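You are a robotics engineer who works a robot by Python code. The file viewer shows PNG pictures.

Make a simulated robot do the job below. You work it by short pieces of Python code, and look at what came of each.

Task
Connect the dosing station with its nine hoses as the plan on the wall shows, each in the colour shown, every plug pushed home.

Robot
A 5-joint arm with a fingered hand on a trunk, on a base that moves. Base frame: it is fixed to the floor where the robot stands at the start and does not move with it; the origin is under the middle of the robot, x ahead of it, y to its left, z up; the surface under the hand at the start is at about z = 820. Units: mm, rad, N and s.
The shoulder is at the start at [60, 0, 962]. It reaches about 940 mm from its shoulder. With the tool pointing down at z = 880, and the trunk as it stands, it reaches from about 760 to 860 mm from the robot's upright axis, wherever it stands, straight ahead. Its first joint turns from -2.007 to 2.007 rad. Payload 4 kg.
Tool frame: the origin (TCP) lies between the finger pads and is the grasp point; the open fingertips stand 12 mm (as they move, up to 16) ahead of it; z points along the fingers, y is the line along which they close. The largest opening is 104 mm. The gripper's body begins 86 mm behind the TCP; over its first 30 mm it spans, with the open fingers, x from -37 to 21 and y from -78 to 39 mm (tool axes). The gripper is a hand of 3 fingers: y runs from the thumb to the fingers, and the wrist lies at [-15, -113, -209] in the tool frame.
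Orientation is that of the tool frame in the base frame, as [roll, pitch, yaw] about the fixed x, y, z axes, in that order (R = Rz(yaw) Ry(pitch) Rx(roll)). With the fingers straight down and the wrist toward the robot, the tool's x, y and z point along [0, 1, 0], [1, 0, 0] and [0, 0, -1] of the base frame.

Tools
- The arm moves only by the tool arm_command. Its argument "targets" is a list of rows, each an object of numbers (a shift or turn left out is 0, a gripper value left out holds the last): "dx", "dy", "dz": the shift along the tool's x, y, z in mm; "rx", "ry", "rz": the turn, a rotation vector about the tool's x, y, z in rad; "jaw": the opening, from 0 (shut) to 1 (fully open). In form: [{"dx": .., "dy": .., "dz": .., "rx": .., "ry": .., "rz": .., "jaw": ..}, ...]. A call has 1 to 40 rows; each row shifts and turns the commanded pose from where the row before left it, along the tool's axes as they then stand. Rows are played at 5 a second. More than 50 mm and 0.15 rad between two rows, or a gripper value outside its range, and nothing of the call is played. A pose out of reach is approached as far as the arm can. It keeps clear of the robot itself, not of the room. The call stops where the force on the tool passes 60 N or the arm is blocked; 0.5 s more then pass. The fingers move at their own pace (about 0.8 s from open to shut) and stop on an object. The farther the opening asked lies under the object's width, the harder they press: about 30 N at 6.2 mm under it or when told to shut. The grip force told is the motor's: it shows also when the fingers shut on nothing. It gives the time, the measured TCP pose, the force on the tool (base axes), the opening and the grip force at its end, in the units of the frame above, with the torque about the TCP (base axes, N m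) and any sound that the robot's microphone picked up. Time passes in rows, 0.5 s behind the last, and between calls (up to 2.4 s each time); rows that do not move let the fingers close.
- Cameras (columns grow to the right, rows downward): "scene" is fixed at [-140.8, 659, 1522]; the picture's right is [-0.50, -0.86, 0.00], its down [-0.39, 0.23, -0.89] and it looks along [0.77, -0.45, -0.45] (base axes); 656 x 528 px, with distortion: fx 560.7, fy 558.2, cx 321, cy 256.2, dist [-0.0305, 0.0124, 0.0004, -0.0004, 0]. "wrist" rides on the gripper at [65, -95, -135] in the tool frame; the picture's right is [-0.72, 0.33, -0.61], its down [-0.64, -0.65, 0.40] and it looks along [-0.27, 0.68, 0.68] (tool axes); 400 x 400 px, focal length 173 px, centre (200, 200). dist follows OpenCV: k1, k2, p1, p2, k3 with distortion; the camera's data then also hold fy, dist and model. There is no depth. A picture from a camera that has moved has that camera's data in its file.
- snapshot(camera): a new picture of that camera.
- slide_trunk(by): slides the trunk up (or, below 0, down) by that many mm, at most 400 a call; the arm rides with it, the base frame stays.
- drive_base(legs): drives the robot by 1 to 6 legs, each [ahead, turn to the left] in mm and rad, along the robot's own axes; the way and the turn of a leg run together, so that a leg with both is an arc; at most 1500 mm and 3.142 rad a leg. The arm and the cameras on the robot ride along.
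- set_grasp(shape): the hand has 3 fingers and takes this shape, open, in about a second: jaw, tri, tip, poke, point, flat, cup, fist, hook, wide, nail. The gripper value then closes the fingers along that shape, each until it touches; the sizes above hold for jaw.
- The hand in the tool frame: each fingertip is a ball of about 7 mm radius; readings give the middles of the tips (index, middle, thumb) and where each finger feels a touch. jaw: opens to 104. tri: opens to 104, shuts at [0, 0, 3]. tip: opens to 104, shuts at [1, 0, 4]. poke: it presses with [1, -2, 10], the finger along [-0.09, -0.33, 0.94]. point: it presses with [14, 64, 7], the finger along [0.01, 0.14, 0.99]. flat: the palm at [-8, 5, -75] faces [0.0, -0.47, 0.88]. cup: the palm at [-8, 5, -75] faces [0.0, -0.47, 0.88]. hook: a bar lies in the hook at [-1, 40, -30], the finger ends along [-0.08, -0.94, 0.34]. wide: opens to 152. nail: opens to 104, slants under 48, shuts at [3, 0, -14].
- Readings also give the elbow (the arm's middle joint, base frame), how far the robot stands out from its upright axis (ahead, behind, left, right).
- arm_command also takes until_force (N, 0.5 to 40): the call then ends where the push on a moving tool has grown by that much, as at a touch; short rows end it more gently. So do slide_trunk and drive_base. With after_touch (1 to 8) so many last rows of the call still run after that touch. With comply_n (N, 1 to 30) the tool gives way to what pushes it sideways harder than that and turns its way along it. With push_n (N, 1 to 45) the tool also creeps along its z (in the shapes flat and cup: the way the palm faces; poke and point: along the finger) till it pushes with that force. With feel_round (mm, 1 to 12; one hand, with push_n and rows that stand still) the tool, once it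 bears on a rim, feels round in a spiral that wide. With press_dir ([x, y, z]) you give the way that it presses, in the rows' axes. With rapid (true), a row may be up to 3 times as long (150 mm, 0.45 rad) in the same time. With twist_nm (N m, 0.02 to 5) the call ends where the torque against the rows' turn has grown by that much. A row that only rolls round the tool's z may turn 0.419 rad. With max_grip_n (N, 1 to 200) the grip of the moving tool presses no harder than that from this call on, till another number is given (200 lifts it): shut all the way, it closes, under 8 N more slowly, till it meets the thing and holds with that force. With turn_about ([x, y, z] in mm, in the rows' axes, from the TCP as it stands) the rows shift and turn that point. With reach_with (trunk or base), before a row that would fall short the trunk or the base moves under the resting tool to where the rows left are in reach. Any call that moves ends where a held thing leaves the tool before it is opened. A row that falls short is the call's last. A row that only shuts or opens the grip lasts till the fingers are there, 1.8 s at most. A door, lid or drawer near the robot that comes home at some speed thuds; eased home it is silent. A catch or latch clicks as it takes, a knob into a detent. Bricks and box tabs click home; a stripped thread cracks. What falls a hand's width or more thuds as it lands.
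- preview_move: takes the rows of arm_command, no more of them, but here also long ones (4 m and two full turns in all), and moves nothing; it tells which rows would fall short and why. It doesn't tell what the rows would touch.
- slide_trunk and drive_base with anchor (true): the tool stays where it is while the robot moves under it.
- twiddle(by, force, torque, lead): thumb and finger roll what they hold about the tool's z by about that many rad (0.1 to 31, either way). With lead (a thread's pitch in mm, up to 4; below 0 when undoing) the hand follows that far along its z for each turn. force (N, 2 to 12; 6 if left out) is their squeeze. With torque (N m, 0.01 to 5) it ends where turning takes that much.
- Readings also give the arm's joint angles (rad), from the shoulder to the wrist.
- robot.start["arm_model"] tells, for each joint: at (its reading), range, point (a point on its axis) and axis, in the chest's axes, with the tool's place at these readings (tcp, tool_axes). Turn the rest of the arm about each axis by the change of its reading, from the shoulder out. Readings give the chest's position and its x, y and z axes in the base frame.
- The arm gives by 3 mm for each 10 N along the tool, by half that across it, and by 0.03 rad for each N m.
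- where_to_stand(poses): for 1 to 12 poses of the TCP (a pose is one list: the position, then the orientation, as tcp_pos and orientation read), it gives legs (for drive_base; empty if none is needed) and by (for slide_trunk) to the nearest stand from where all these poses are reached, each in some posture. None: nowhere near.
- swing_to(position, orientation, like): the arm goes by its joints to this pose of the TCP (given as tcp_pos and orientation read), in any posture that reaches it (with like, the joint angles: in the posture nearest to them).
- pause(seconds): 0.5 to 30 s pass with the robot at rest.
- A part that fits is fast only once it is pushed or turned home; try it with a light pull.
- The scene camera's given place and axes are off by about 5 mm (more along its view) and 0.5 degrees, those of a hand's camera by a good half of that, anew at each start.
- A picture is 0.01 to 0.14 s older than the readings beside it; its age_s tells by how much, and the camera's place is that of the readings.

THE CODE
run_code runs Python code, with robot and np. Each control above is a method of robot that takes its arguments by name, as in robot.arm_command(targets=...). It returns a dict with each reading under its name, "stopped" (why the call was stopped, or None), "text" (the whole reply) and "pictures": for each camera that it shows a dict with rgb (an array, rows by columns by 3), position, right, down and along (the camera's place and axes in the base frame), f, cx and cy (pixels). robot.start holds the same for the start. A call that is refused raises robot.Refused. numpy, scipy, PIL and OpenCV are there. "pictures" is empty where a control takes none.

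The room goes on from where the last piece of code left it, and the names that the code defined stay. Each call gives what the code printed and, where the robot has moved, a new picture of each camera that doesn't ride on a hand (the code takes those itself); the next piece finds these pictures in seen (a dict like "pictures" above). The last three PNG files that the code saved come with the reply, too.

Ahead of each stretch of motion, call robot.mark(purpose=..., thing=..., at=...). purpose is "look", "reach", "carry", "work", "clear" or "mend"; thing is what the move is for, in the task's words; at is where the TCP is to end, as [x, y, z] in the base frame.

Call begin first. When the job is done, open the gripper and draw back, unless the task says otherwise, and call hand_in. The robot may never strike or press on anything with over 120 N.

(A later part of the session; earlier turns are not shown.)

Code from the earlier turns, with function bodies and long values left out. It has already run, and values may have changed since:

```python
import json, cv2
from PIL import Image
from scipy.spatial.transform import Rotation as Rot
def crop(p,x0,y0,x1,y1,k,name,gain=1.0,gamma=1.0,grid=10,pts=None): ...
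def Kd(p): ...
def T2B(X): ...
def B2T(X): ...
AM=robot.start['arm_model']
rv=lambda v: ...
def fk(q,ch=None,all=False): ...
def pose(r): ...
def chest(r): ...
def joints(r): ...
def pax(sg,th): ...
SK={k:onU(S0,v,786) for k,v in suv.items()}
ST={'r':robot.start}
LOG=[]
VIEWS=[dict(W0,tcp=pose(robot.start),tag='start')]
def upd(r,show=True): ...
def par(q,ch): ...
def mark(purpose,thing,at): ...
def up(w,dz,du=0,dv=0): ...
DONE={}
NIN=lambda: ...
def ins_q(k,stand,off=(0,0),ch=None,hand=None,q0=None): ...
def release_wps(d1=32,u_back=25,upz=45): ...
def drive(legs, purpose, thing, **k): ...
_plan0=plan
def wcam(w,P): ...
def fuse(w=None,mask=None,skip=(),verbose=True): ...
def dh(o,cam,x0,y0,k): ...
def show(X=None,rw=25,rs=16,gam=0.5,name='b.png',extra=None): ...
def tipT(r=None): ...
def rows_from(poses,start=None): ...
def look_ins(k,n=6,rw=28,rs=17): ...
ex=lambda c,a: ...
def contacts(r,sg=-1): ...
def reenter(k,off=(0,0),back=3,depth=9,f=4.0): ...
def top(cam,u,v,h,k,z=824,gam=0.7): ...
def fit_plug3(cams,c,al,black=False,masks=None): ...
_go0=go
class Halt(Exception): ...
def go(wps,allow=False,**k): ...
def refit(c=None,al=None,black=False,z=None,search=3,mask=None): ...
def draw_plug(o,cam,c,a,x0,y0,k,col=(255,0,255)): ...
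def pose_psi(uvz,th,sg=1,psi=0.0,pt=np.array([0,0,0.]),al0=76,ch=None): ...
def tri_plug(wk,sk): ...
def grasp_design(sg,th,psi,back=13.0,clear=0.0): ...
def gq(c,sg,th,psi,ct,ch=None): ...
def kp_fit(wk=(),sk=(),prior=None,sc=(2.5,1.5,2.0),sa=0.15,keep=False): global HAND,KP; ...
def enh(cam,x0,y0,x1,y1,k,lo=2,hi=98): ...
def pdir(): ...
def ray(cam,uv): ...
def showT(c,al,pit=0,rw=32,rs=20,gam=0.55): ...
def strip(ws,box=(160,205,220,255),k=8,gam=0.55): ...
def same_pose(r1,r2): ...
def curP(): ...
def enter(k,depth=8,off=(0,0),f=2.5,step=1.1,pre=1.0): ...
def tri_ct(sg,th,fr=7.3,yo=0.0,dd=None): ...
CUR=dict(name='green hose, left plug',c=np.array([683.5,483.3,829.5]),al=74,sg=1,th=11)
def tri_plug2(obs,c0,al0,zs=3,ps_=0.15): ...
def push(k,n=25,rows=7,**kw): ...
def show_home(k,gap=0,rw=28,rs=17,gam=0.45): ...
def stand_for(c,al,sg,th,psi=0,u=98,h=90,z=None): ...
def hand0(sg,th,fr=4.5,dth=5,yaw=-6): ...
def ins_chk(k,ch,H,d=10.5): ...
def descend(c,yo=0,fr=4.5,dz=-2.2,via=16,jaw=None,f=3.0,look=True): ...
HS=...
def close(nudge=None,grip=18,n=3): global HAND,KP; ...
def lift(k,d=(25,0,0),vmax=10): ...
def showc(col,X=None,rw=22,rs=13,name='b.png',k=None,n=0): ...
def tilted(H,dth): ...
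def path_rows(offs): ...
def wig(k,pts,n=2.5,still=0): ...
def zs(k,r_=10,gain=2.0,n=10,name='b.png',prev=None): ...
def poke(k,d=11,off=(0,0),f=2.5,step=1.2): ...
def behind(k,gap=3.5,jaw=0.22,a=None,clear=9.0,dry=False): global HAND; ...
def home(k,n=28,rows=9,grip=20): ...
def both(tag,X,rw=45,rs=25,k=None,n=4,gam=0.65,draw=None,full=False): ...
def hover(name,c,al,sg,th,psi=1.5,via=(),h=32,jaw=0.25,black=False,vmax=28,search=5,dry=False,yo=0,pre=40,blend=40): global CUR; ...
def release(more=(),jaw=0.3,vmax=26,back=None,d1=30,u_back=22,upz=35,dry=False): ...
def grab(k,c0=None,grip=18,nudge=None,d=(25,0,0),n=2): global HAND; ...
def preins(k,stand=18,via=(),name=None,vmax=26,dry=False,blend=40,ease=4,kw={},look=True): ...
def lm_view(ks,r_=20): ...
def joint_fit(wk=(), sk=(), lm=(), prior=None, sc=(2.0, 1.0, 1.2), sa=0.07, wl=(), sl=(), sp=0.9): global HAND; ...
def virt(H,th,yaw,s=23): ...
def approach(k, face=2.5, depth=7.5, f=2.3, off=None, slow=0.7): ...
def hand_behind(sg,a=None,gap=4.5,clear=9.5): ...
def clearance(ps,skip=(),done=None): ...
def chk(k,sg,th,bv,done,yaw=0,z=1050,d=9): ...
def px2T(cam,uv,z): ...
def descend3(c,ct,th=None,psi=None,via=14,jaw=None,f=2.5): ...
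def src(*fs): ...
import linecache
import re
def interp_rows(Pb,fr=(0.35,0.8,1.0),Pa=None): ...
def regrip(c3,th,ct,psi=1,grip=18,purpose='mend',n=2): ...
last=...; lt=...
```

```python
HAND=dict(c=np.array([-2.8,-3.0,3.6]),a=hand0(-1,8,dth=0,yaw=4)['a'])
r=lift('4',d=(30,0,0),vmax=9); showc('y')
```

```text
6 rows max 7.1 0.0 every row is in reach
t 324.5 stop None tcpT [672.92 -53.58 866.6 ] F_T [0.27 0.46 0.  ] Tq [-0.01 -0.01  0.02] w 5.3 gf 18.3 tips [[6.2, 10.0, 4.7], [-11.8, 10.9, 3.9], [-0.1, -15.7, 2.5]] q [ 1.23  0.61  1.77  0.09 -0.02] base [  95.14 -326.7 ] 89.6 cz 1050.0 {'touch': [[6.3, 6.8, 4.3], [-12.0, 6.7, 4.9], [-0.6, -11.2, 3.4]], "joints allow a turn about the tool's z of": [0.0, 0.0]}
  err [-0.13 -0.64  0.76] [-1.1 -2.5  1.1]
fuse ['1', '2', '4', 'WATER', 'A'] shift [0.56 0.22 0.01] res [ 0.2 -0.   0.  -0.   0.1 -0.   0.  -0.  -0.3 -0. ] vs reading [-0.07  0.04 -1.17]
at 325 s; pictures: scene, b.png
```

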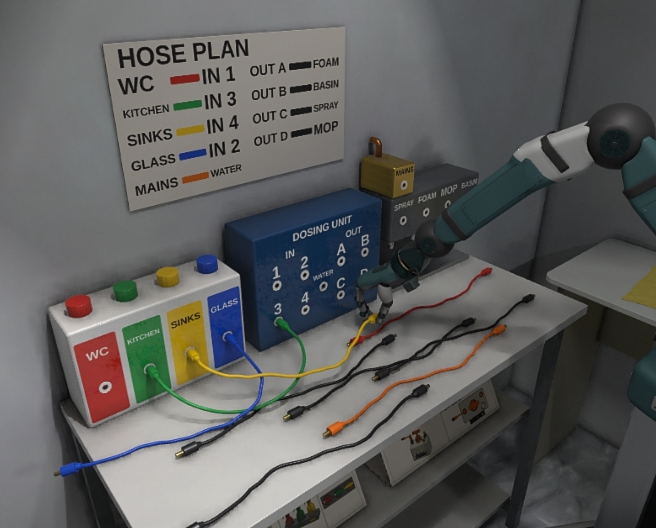

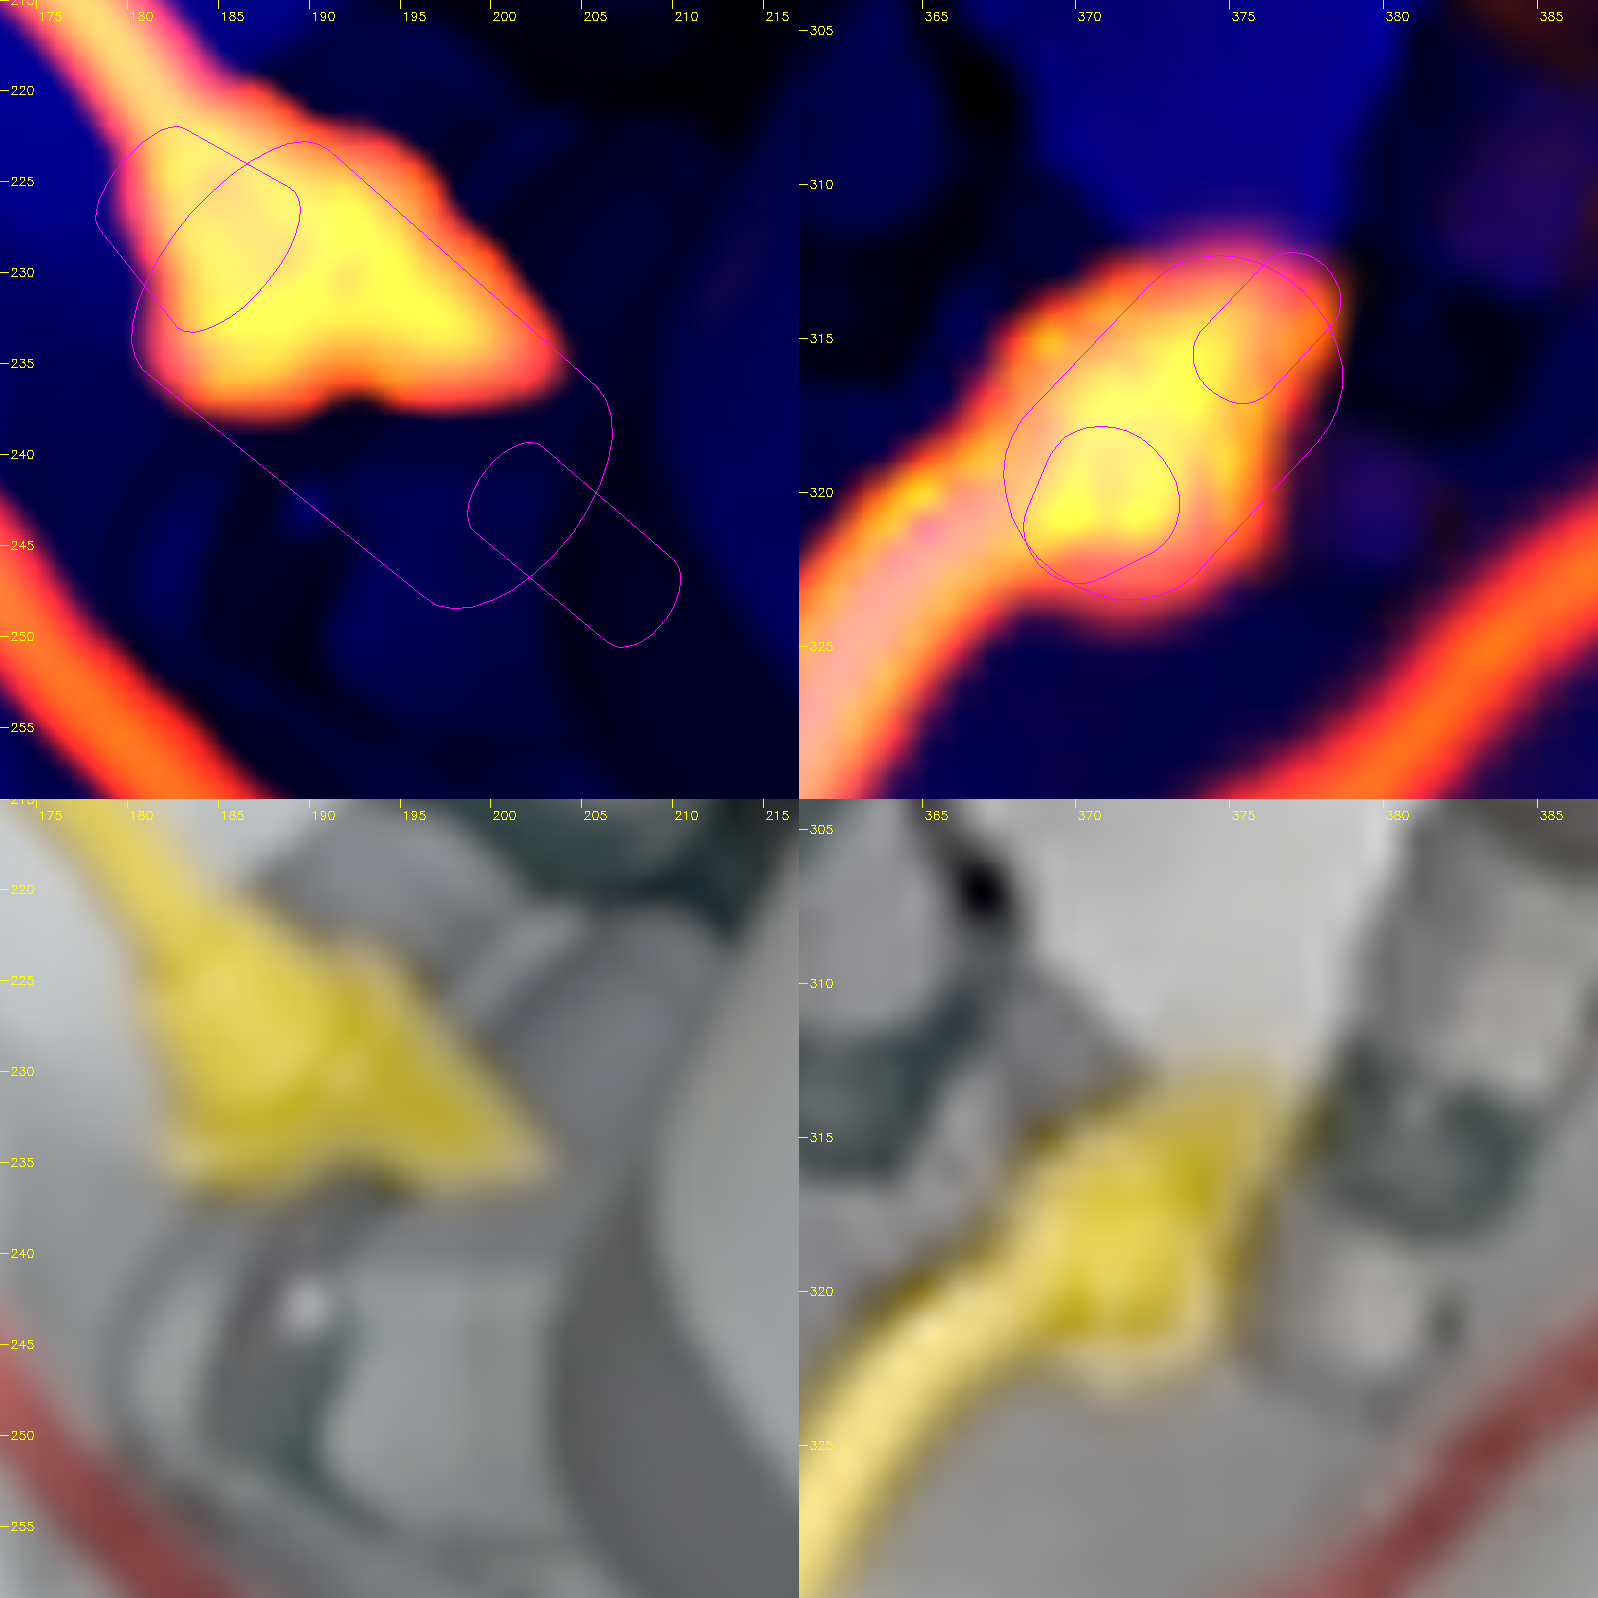

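```python
H_=hand0(-1,9,dth=2,yaw=-3); H_['c']=np.array([-3.2,-2.6,4.2])
HAND=H_
joint_fit(wk=[(-11.5,(188.3,229.3),0.8),(-19,(184.0,224.3),1.0)],sk=[(-11.5,(371.3,319.0),0.5),(11.5,(374.6,315.4),0.7)],prior=H_,sc=(1.5,0.8,1.2),sa=(0.05,0.07))
print(HAND); showc('y')
for th in (12,14,16):
    for bv in (-327,-290,-250): print(th,bv,end=' '); chk('4',-1,th,bv,DONE,yaw=-4)
```

```text
shift [ 0.72  0.29 -0.04] c [-4.31 -2.54  3.56] theta 11.6 yaw -0.5 res [-0.  -0.2 -0.2  0.  -0.8  0.2  1.2  0.6] tip sd [1.22 0.92 1.56]
tip-socket [ -87.04 -134.8   -23.46] [-70.09 -10.76]
{'c': array([-4.31, -2.54,  3.56]), 'a': array([-0.98, -0.01,  0.2 ])}
12 -327 4 -1 unreach (array([ 1.05,  1.36,  0.21,  1.41, -1.23]), np.float64(1.7850078532268405))
12 -290 4 -1 unreach (array([ 1.11,  1.36,  0.21,  1.42, -1.29]), np.float64(2.122944711770718))
12 -250 4 -1 [ 1.16  1.17  0.59  1.25 -1.34] roll 35 {'dos': (-1.5, 55), 'plug 3': (0.6, 5)}
14 -327 4 -1 unreach (array([ 1.07,  1.36,  0.21,  1.36, -1.26]), np.float64(6.78897095291434))
14 -290 4 -1 [ 1.11  1.25  0.44  1.29 -1.31] roll 34 {'dos': (2.6, 1), 'plug 3': (1.2, 5)}
14 -250 4 -1 [ 1.16  1.11  0.7   1.17 -1.36] roll 34 {'dos': (2.6, 1), 'plug 3': (0.9, 5)}
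16 -327 4 -1 unreach (array([ 1.07,  1.36,  0.21,  1.35, -1.28]), np.float64(2.013325132169996))
16 -290 4 -1 [ 1.11  1.17  0.59  1.18 -1.33] roll 33 {'dos': (2.7, 1), 'plug 3': (1.6, 5)}
16 -250 4 -1 [ 1.16  1.07  0.78  1.09 -1.38] roll 34 {'dos': (2.7, 1), 'plug 3': (1.2, 5)}
at 325 s; pictures: b.png
```

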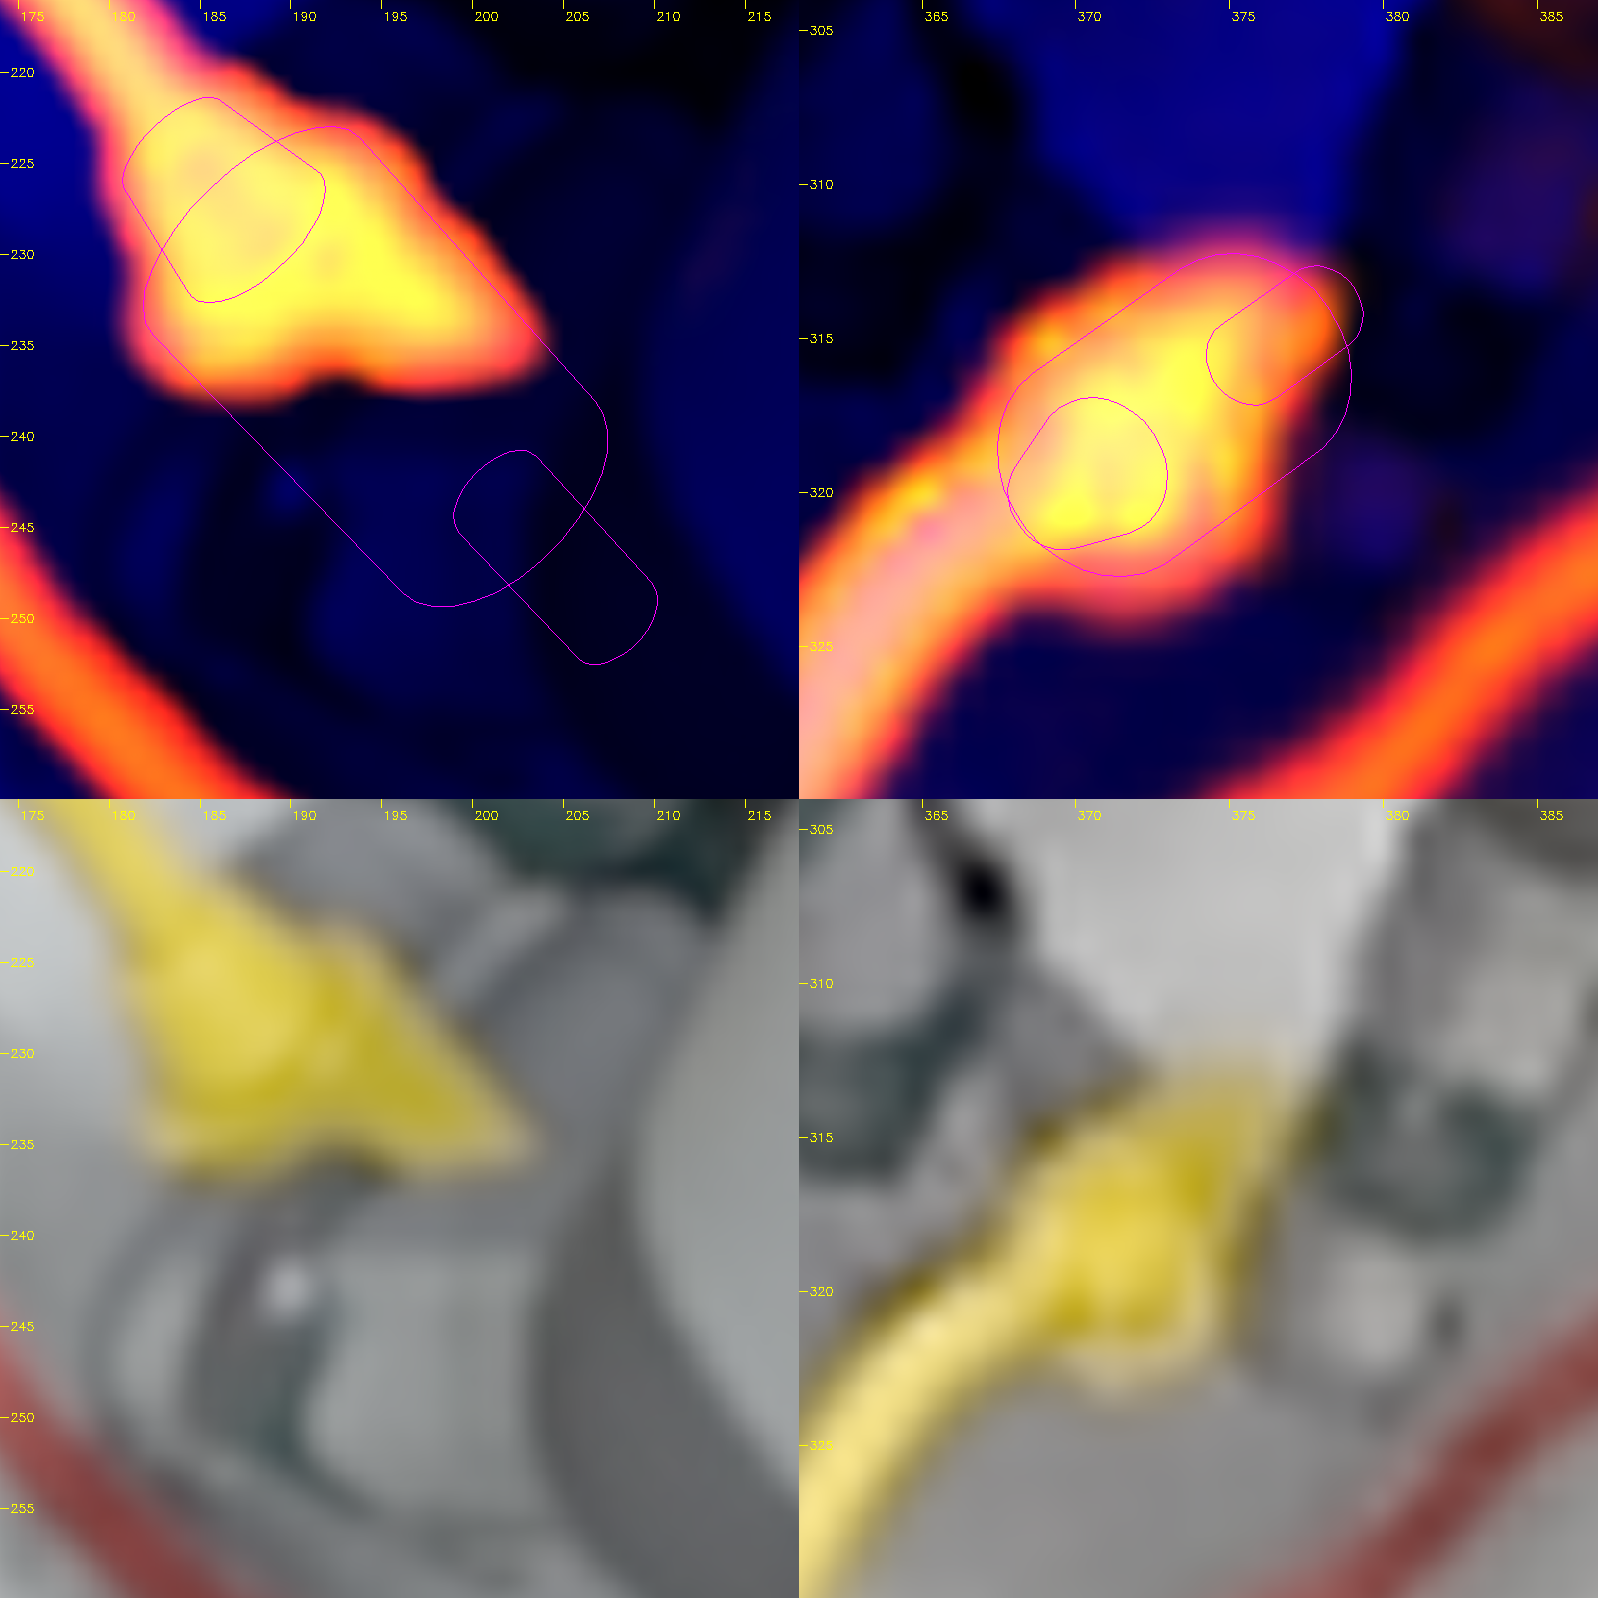

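```python
for bv in (-250,-220,-180,-130):
    for th,yw in ((14,-4),(15,-6)): print(th,bv,end=' '); chk('4',-1,th,bv,DONE,yaw=yw)
print([ (L['t'],B2T([*L['robot x, y, heading'][:2],0])[:2].round()) for L in LOG if 222<L['t']<227])
print(stand_for([671,-7],78,1,3,1)[0], stand_for([678,-480],-90,-1,8,1)[0])
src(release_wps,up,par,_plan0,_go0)
```

```text
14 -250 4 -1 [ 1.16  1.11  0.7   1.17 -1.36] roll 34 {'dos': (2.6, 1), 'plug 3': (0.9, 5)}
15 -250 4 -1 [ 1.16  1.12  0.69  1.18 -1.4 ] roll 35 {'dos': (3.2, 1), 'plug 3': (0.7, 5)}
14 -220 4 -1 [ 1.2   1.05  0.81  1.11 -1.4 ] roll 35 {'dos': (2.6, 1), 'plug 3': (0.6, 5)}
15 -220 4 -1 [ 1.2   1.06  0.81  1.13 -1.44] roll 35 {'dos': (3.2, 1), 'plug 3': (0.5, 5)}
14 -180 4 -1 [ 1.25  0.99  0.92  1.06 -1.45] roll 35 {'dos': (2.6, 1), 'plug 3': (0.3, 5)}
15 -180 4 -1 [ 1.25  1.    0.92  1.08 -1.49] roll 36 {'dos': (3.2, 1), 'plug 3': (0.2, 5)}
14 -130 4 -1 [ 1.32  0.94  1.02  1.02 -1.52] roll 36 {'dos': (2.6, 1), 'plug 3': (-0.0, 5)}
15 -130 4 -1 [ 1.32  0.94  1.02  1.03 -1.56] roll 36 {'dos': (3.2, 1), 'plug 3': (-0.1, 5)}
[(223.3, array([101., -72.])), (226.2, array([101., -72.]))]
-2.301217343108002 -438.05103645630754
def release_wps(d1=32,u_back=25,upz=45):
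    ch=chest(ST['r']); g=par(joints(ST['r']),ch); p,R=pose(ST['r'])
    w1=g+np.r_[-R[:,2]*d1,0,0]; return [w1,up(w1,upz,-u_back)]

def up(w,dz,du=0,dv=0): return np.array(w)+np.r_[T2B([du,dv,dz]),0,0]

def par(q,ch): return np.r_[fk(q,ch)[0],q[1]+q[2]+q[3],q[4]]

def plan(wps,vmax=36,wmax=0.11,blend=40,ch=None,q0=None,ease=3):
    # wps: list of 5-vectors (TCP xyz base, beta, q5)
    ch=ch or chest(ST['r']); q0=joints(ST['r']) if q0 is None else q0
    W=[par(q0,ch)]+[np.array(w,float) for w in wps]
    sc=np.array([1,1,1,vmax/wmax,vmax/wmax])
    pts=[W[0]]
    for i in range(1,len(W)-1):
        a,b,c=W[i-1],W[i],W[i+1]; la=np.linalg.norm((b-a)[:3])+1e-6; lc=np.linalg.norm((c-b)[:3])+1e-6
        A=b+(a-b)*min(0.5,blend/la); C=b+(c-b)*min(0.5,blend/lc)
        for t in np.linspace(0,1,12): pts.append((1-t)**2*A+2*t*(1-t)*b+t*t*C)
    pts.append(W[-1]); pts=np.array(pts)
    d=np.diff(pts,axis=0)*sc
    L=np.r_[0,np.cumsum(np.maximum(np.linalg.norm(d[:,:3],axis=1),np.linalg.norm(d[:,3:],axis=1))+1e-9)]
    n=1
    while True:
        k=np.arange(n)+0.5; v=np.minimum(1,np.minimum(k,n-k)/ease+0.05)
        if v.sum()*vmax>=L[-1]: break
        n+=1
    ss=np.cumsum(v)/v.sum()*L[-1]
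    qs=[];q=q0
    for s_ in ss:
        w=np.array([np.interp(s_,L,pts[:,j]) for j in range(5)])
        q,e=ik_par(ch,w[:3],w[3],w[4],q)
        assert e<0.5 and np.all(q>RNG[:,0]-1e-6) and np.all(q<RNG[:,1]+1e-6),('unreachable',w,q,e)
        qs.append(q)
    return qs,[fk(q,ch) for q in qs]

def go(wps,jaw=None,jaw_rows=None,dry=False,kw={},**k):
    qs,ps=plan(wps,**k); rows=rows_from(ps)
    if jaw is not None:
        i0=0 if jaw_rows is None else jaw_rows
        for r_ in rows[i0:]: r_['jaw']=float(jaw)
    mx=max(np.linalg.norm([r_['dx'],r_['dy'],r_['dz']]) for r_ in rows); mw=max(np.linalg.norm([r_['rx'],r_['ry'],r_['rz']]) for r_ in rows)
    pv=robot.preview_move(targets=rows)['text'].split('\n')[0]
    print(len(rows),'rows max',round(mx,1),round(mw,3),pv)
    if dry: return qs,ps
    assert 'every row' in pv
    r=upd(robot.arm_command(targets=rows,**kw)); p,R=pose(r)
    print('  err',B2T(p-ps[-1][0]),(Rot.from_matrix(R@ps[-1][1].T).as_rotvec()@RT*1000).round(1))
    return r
at 325 s; pictures: none, as the robot has not moved
```

```python
r=drive([[100,0]],'carry','yellow hose, free plug to IN 4')
H_=hand0(-1,10,dth=4.5,yaw=-5); H_['c']=np.array([-4.2,-2.6,4.0]); HAND=H_
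qs_,ps_=preins('4',stand=18,dry=True,vmax=16)
print([ (round(float(np.degrees(np.arctan2(*B2T(R@HAND['a'])[[1,0]]))))) for p,R in ps_])
```

```text
t 326.2 stop None tcpT [673.63  47.71 864.2 ] F_T [-0.58  0.8  -1.3 ] Tq [-0.01 -0.04  0.01] w 5.3 gf 18.1 tips [[6.2, 10.0, 4.7], [-11.8, 10.9, 3.9], [0.2, -14.5, 2.5]] q [ 1.23  0.61  1.77  0.09 -0.02] base [ 102.25 -226.51] 89.7 cz 1049.2 {'touch': [[6.2, 6.0, 4.1], [-11.8, 6.1, 5.4], [0.3, -11.0, 4.4]]}
planned [  98.79 -228.23   89.8  1050.  ] got [ 100.26 -227.62   89.72 1049.2 ]
[ 1.17  0.95  1.01  1.02 -1.39] [718.67  56.03 881.52]
17 clear {'plug 3': (3.8, 5)} in {'dos': (2.6, 1), 'plug 3': (-1.1, 5)}
[[674.0, 48.0, 865.0], [676.0, 48.0, 865.0], [678.0, 48.0, 866.0], [681.0, 49.0, 867.0], [684.0, 50.0, 869.0], [688.0, 50.0, 870.0], [691.0, 51.0, 871.0], [694.0, 51.0, 872.0], [698.0, 52.0, 874.0], [701.0, 53.0, 875.0], [705.0, 53.0, 876.0], [708.0, 54.0, 877.0], [711.0, 55.0, 879.0], [714.0, 55.0, 880.0], [717.0, 56.0, 881.0], [718.0, 56.0, 881.0], [719.0, 56.0, 882.0]]
[-74, -72, -69, -64, -59, -54, -49, -43, -37, -31, -25, -19, -13, -8, -4, -1, 0]
at 326 s; pictures: scene
```

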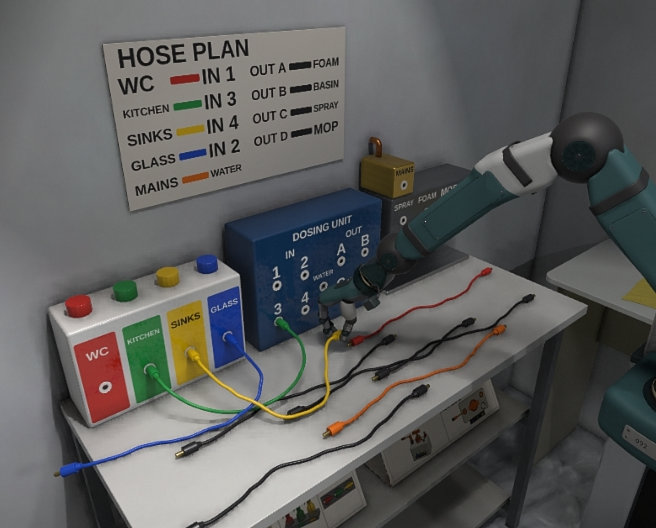

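```python
r=preins('4',stand=18,vmax=18,look=False)
both('pre 4',T2B(SK['4']),n=10,full=True); fuse(); print(tipT()[0]-SK['4'],tipT()[1]); showc('y',k='4',rw=26,rs=14); lm_view(['3'])
```

```text
[ 1.17  0.95  1.01  1.02 -1.39] [718.67  56.03 881.52]
17 clear {'plug 3': (3.8, 5)} in {'dos': (2.6, 1), 'plug 3': (-1.1, 5)}
17 rows max 3.6 0.113 every row is in reach
t 330.4 stop None tcpT [718.67  55.61 882.4 ] F_T [ 0.36  0.35 -0.4 ] Tq [ 0.01 -0.01 -0.03] w 5.3 gf 18.1 tips [[6.2, 10.0, 4.7], [-11.8, 10.9, 3.9], [0.2, -14.5, 2.5]] q [ 1.17  0.95  1.01  1.02 -1.39] base [ 102.24 -226.61] 89.7 cz 1049.2 {'touch': [[5.9, 5.8, 4.5], [-10.9, 6.1, 4.6], [-0.9, -11.2, 3.0]], "joints allow a turn about the tool's z of": [0.0, 0.0]}
  err [-0.   -0.42  0.88] [ 0.3 -1.4  1.9]
(array([749.93,  52.11, 881.36]), array([-0.22,  0.08])) [767.93  52.37 880.44]
fuse ['2', 'WATER', 'C'] shift [-0.68 -0.37 -0.45] res [ 0.   0.1 -0.1 -0.1 -0.  -0.1] vs reading [-0.71 -0.32 -0.91]
[-18.71  -0.57  -0.03] [-0.21  0.01]
at 330 s; pictures: scene, a.png, b.png, c.png
```

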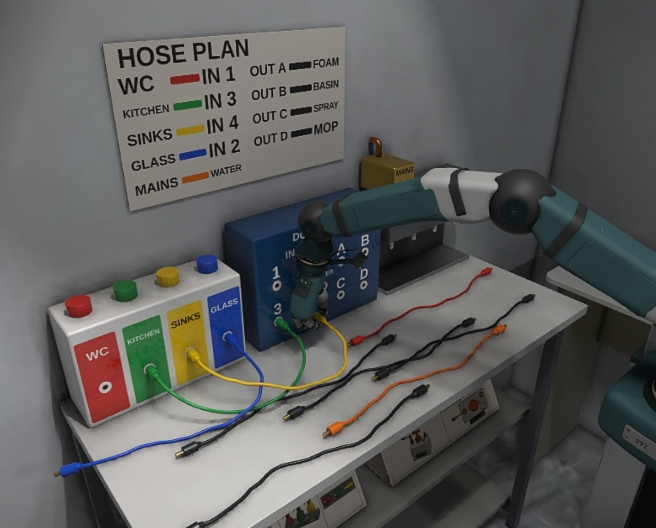

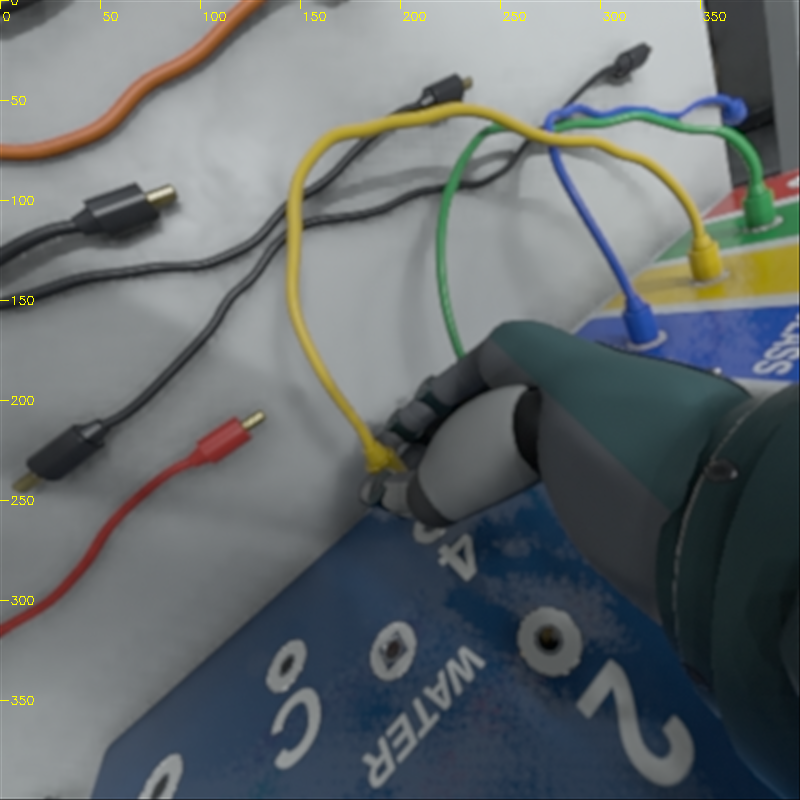

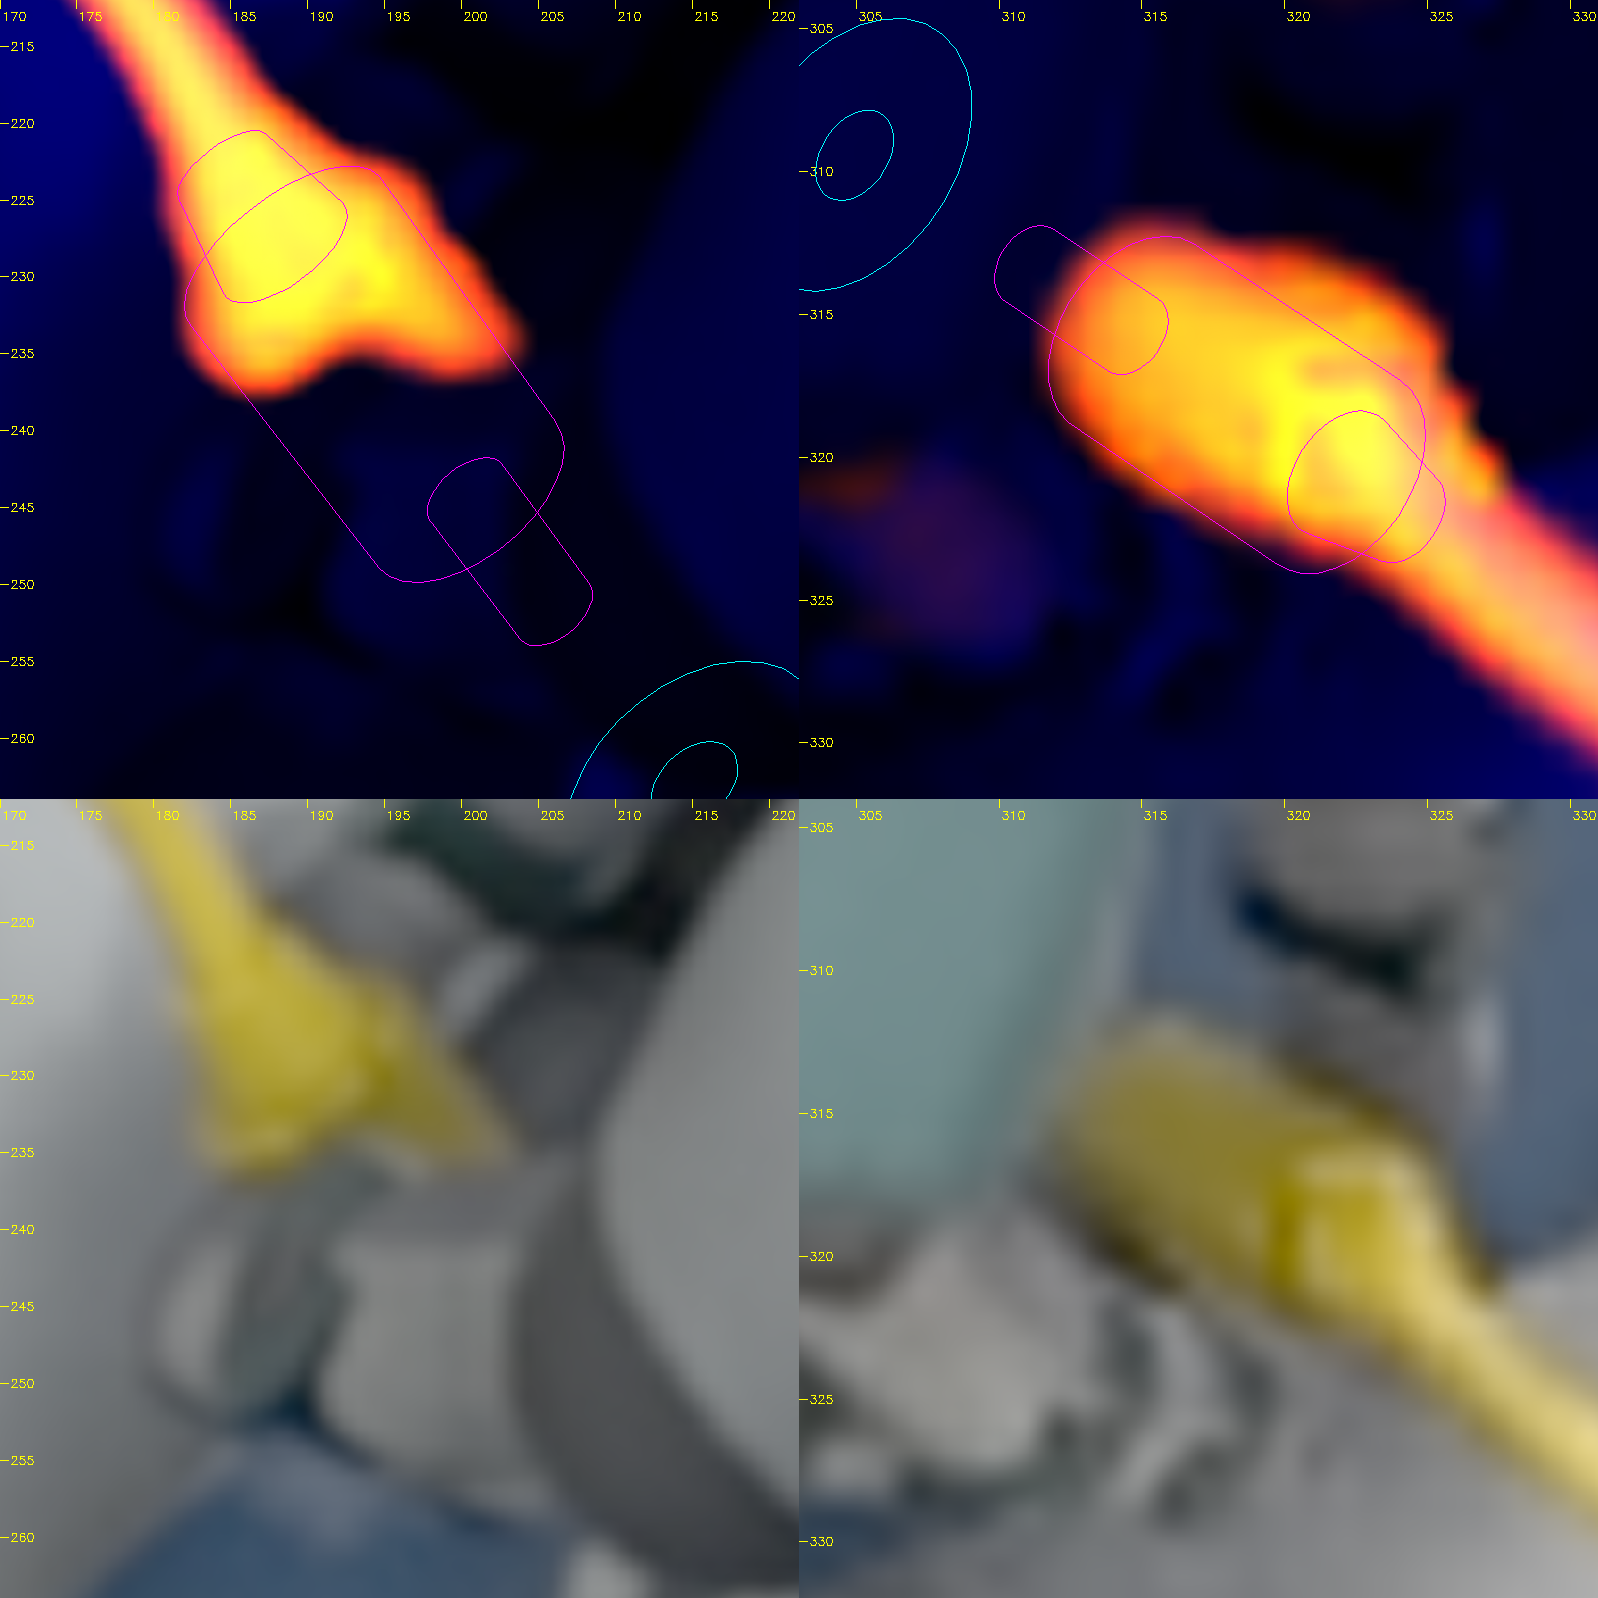

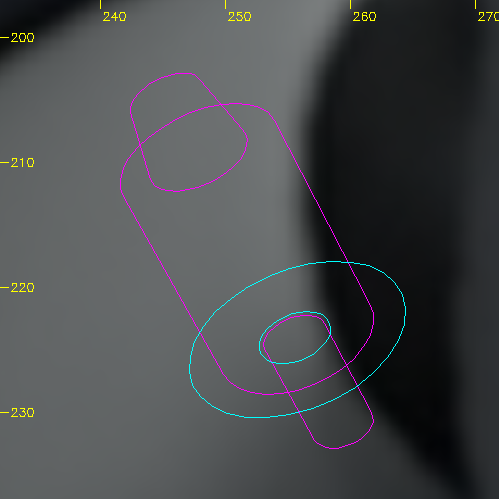

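```python
print(type(VIEWS),len(VIEWS))
for i,w_ in enumerate(VIEWS):
    if 215<w_['read']['t']<245: print(i,w_.get('tag'),w_['read']['t'],B2T(w_['tcp'][0]),'scene' in w_,'P' in w_)
for L in LOG:
    if 222<L['t']<243: print(L['t'],B2T(np.array(L['tcp_pos'])),L['orientation'],B2T(L['force']),L['stopped'])
```

```text
<class 'list'> 118
Traceback (most recent call last):
  File "code222", line 3, in <module>
    if 215<w_['read']['t']<245: print(i,w_.get('tag'),w_['read']['t'],B2T(w_['tcp'][0]),'scene' in w_,'P' in w_)
           ~~^^^^^^^^
KeyError: 'read'
at 330 s; pictures: none, as the robot has not moved
```

```python
for i,w_ in enumerate(VIEWS):
    if 'read' in w_ and 215<w_['read']['t']<245: print(i,w_.get('tag'),w_['read']['t'],B2T(w_['tcp'][0]),'scene' in w_,'P' in w_)
for L in LOG:
    if 222<L['t']<243: print(L['t'],B2T(np.array(L['tcp_pos'])),L['orientation'],B2T(L['force']),L['stopped'])
```

```text
68 pre green hose, free plug 215.1 [652.34  50.09 863.5 ] False True
69 down 217.3 [651.96  48.94 832.7 ] False True
70 closed 218.4 [651.98  49.03 832.8 ] False True
71 lift 219.8 [651.43  53.37 857.3 ] False True
72 pre 3 223.3 [718.79 125.01 883.3 ] False True
73 pre3 223.3 [718.79 125.01 883.3 ] False True
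74 in3 226.2 [739.63 123.7  881.  ] False True
75 in3b 227.2 [740.29 124.71 881.6 ] False True
76 z 3 228.2 [739.71 121.57 879.2 ] False True
77 z 3 229.8 [739.5  125.44 882.6 ] False True
78 z 3 230.7 [737.14 125.91 883.1 ] False True
79 z 3 232.6 [742.05 126.26 883.5 ] False True
80 z 3 234.1 [744.09 126.35 883.4 ] False True
81 z 3 235.6 [748.87 125.21 882.5 ] False True
82 behind 237.1 [723.22 120.98 882.3 ] False True
83 pushed 241.8 [731.99 124.68 882.4 ] False True
223.3 [718.79 125.01 883.3 ] [-2.522, 0.159, -2.881] [-0.1   0.02 -1.  ] None
226.2 [739.63 123.7  881.  ] [-2.507, 0.181, -2.794] [-1.28  0.91  0.  ] stopped in row 12: the force on the tool changed by as much as was asked; the commanded pose now lies on the row's line, as far along as the tool got
227.2 [740.29 124.71 881.6 ] [-2.507, 0.181, -2.794] [-2.23  1.26 -0.2 ] None
228.2 [739.71 121.57 879.2 ] [-2.505, 0.182, -2.796] [-2.82  0.74  0.7 ] None
229.8 [739.5  125.44 882.6 ] [-2.509, 0.18, -2.801] [-1.88 -1.02 -0.4 ] None
230.7 [737.14 125.91 883.1 ] [-2.509, 0.182, -2.8] [ 0.34  0.25 -0.2 ] None
232.6 [742.05 126.26 883.5 ] [-2.509, 0.182, -2.8] [-1.08 -0.44  0.8 ] stopped in row 7: the force on the tool changed by as much as was asked; the commanded pose now lies on the row's line, as far along as the tool got
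234.1 [744.09 126.35 883.4 ] [-2.509, 0.182, -2.8] [2.17 0.27 0.2 ] stopped in row 4: the force on the tool changed by as much as was asked; the commanded pose now lies on the row's line, as far along as the tool got
235.6 [748.87 125.21 882.5 ] [-2.508, 0.178, -2.796] [-7.34  1.64 -0.7 ] None
237.1 [723.22 120.98 882.3 ] [-2.507, 0.184, -2.793] [ 0.16  0.38 -0.7 ] None
241.8 [731.99 124.68 882.4 ] [-2.506, 0.165, -2.796] [-26.9    4.67  -0.2 ] None
at 330 s; pictures: none, as the robot has not moved
```

```python
def chroma(cam,col):
    cv={'g':[-.5,1,-.5],'y':[.5,.5,-1],'r':[1,-.5,-.5],'b':[-.5,-.5,1],'o':[1,0,-1]}[col]
    I=cam['rgb'].astype(float); return (I@np.array(cv))/(I.mean(2)+12)
def cmp_w(views,cols,Hs,box=(165,195,215,245),name='b.png'):
    global HAND
    ims=[]; keep=HAND
    for w_,col,H in zip(views,cols,Hs):
        cam=wcam(w_,w_['P']); kk=800/(box[2]-box[0]); G=chroma(w_,col); hi=np.percentile(G[220:236,180:204],90)
        o=crop(w_,*box,kk,None,gamma=0.55,gain=1.3,grid=5)
        big=cv2.resize(G[box[1]:box[3],box[0]:box[2]].astype(np.float32),(o.shape[1],o.shape[0]),interpolation=cv2.INTER_CUBIC)
        cn,_=cv2.findContours((big>0.5*hi).astype(np.uint8),cv2.RETR_LIST,cv2.CHAIN_APPROX_NONE); cv2.drawContours(o,cn,-1,(255,255,255),1)
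        p,R=w_['P']; draw_plug(o,cam,p+R@H['c'],R@H['a'],box[0],box[1],kk); ims.append(o[:799,:799])
    Image.fromarray(np.hstack(ims)).save(name)
for i in (79,80,81):
    p,R=VIEWS[i]['P']; a_=R.T@NIN(); x_=R.T@(T2B(SK['3'])-p); print(i,x_,a_,VIEWS[i]['read']['fingertips'])
Ht=hand0(-1,9.5,dth=4.5,yaw=-7.5); Ht['c']=np.array([-4,-1.5,5.3]); print(Ht,Ht['c']+22*Ht['a'])
cmp_w([VIEWS[78],ST['W']],'gy',[Ht,HAND])
```

```text
79 [-24.59  -3.93  11.2 ] [-0.96 -0.05  0.26] [[5.9, 12.8, 3.5], [-11.4, 10.6, 3.5], [0.0, -12.6, 3.3]]
80 [-23.51  -3.49  10.62] [-0.96 -0.05  0.26] [[5.9, 12.8, 3.5], [-11.4, 10.6, 3.5], [0.0, -12.6, 3.3]]
81 [-19.77  -3.69   9.27] [-0.97 -0.06  0.26] [[5.9, 12.8, 3.5], [-11.4, 10.6, 3.5], [0.3, -13.3, 3.3]]
{'c': array([-4. , -1.5,  5.3]), 'a': array([-0.96, -0.13,  0.24])} [-25.17  -4.36  10.58]
at 330 s; pictures: b.png
```

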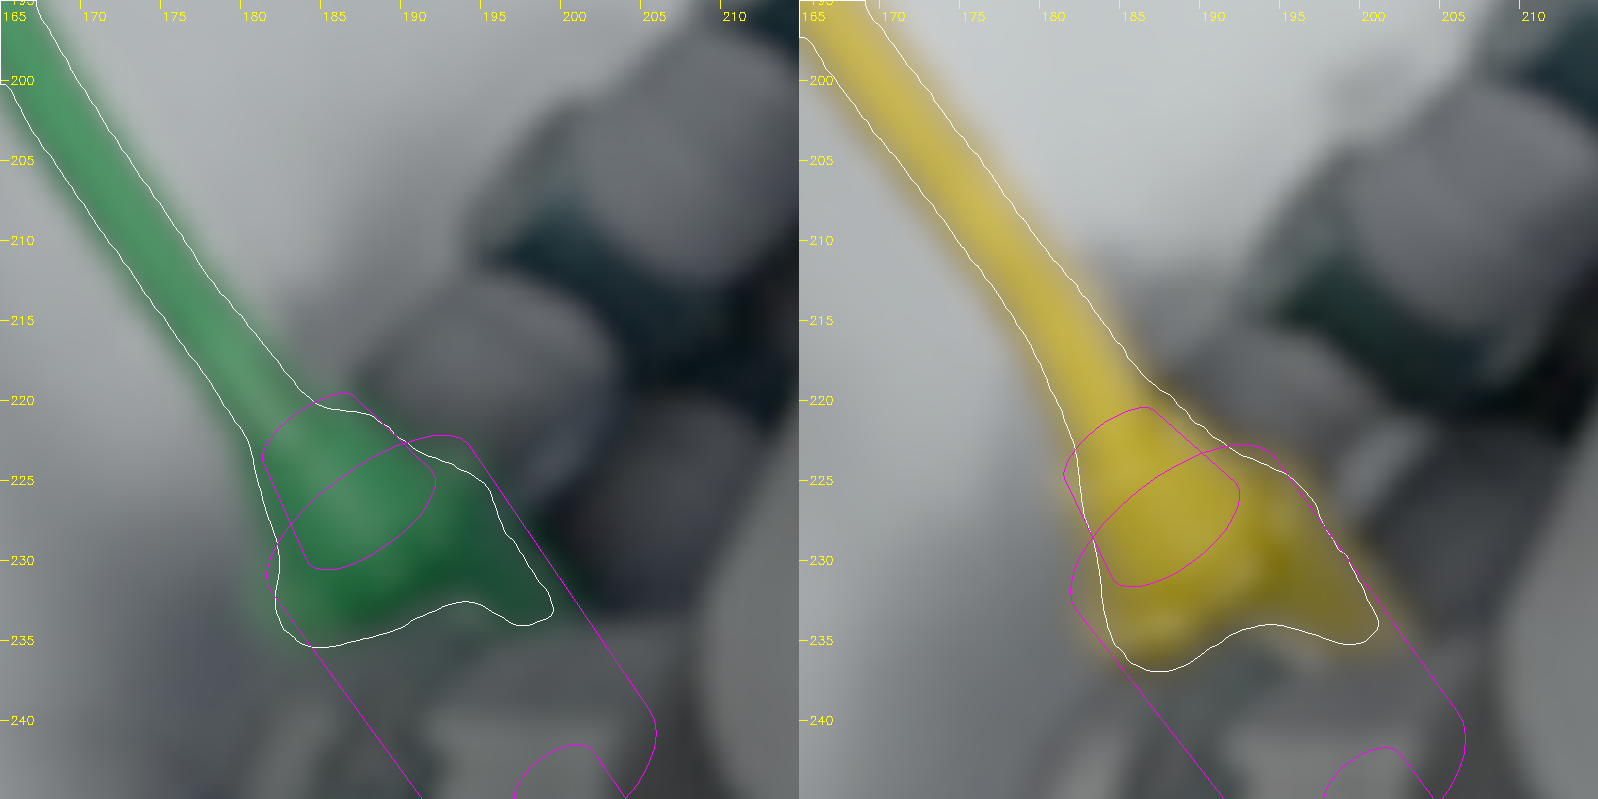

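```python
Hy=hand0(-1,16.5,dth=0,yaw=1); Hy['c']=np.array([-4.6,-3.2,4.0]); HAND=Hy; print(Hy['c']+23*Hy['a'],tipT()[0]-SK['4'],tipT()[1]); showc('y',k='4',rw=26,rs=14)
for th,yw in ((14.5,-5),(15.5,-2),(16.5,-2),(16.5,1)):
    Hv=virt(Hy,th,yw); print(th,yw,[clearance([fk(ins_q('4',st,hand=Hv),chest(ST['r']))]) for st in (5,-3,-10)])
print(HS[5],HS[1],HS[55])
```

```text
[-26.65  -2.8   10.53] [-18.42   0.73  -1.92] [ 3.56 -5.05]
14.5 -5 [{'dos': (17.9, 1), 'plug 3': (5.6, 5)}, {'dos': (9.9, 1), 'plug 3': (1.1, 5)}, {'dos': (2.9, 1), 'plug 3': (0.6, 5)}]
15.5 -2 [{'dos': (17.2, 1), 'plug 3': (4.2, 5)}, {'dos': (9.2, 1), 'plug 3': (0.3, 5)}, {'dos': (2.2, 1), 'plug 3': (0.1, 5)}]
16.5 -2 [{'dos': (17.2, 1), 'plug 3': (4.8, 5)}, {'dos': (9.2, 1), 'plug 3': (0.6, 5)}, {'dos': (2.2, 1), 'plug 3': (0.2, 5)}]
16.5 1 [{'dos': (16.4, 1), 'plug 3': (2.9, 5)}, {'dos': (8.4, 1), 'plug 3': (-0.3, 5)}, {'dos': (1.4, 1), 'plug 3': (-0.3, 5)}]
[-13.  38. -32.  10.] [-11.2  13.    4.    7. ] [ -44.07  -71.64 -140.6     3.  ]
at 330 s; pictures: b.png
```

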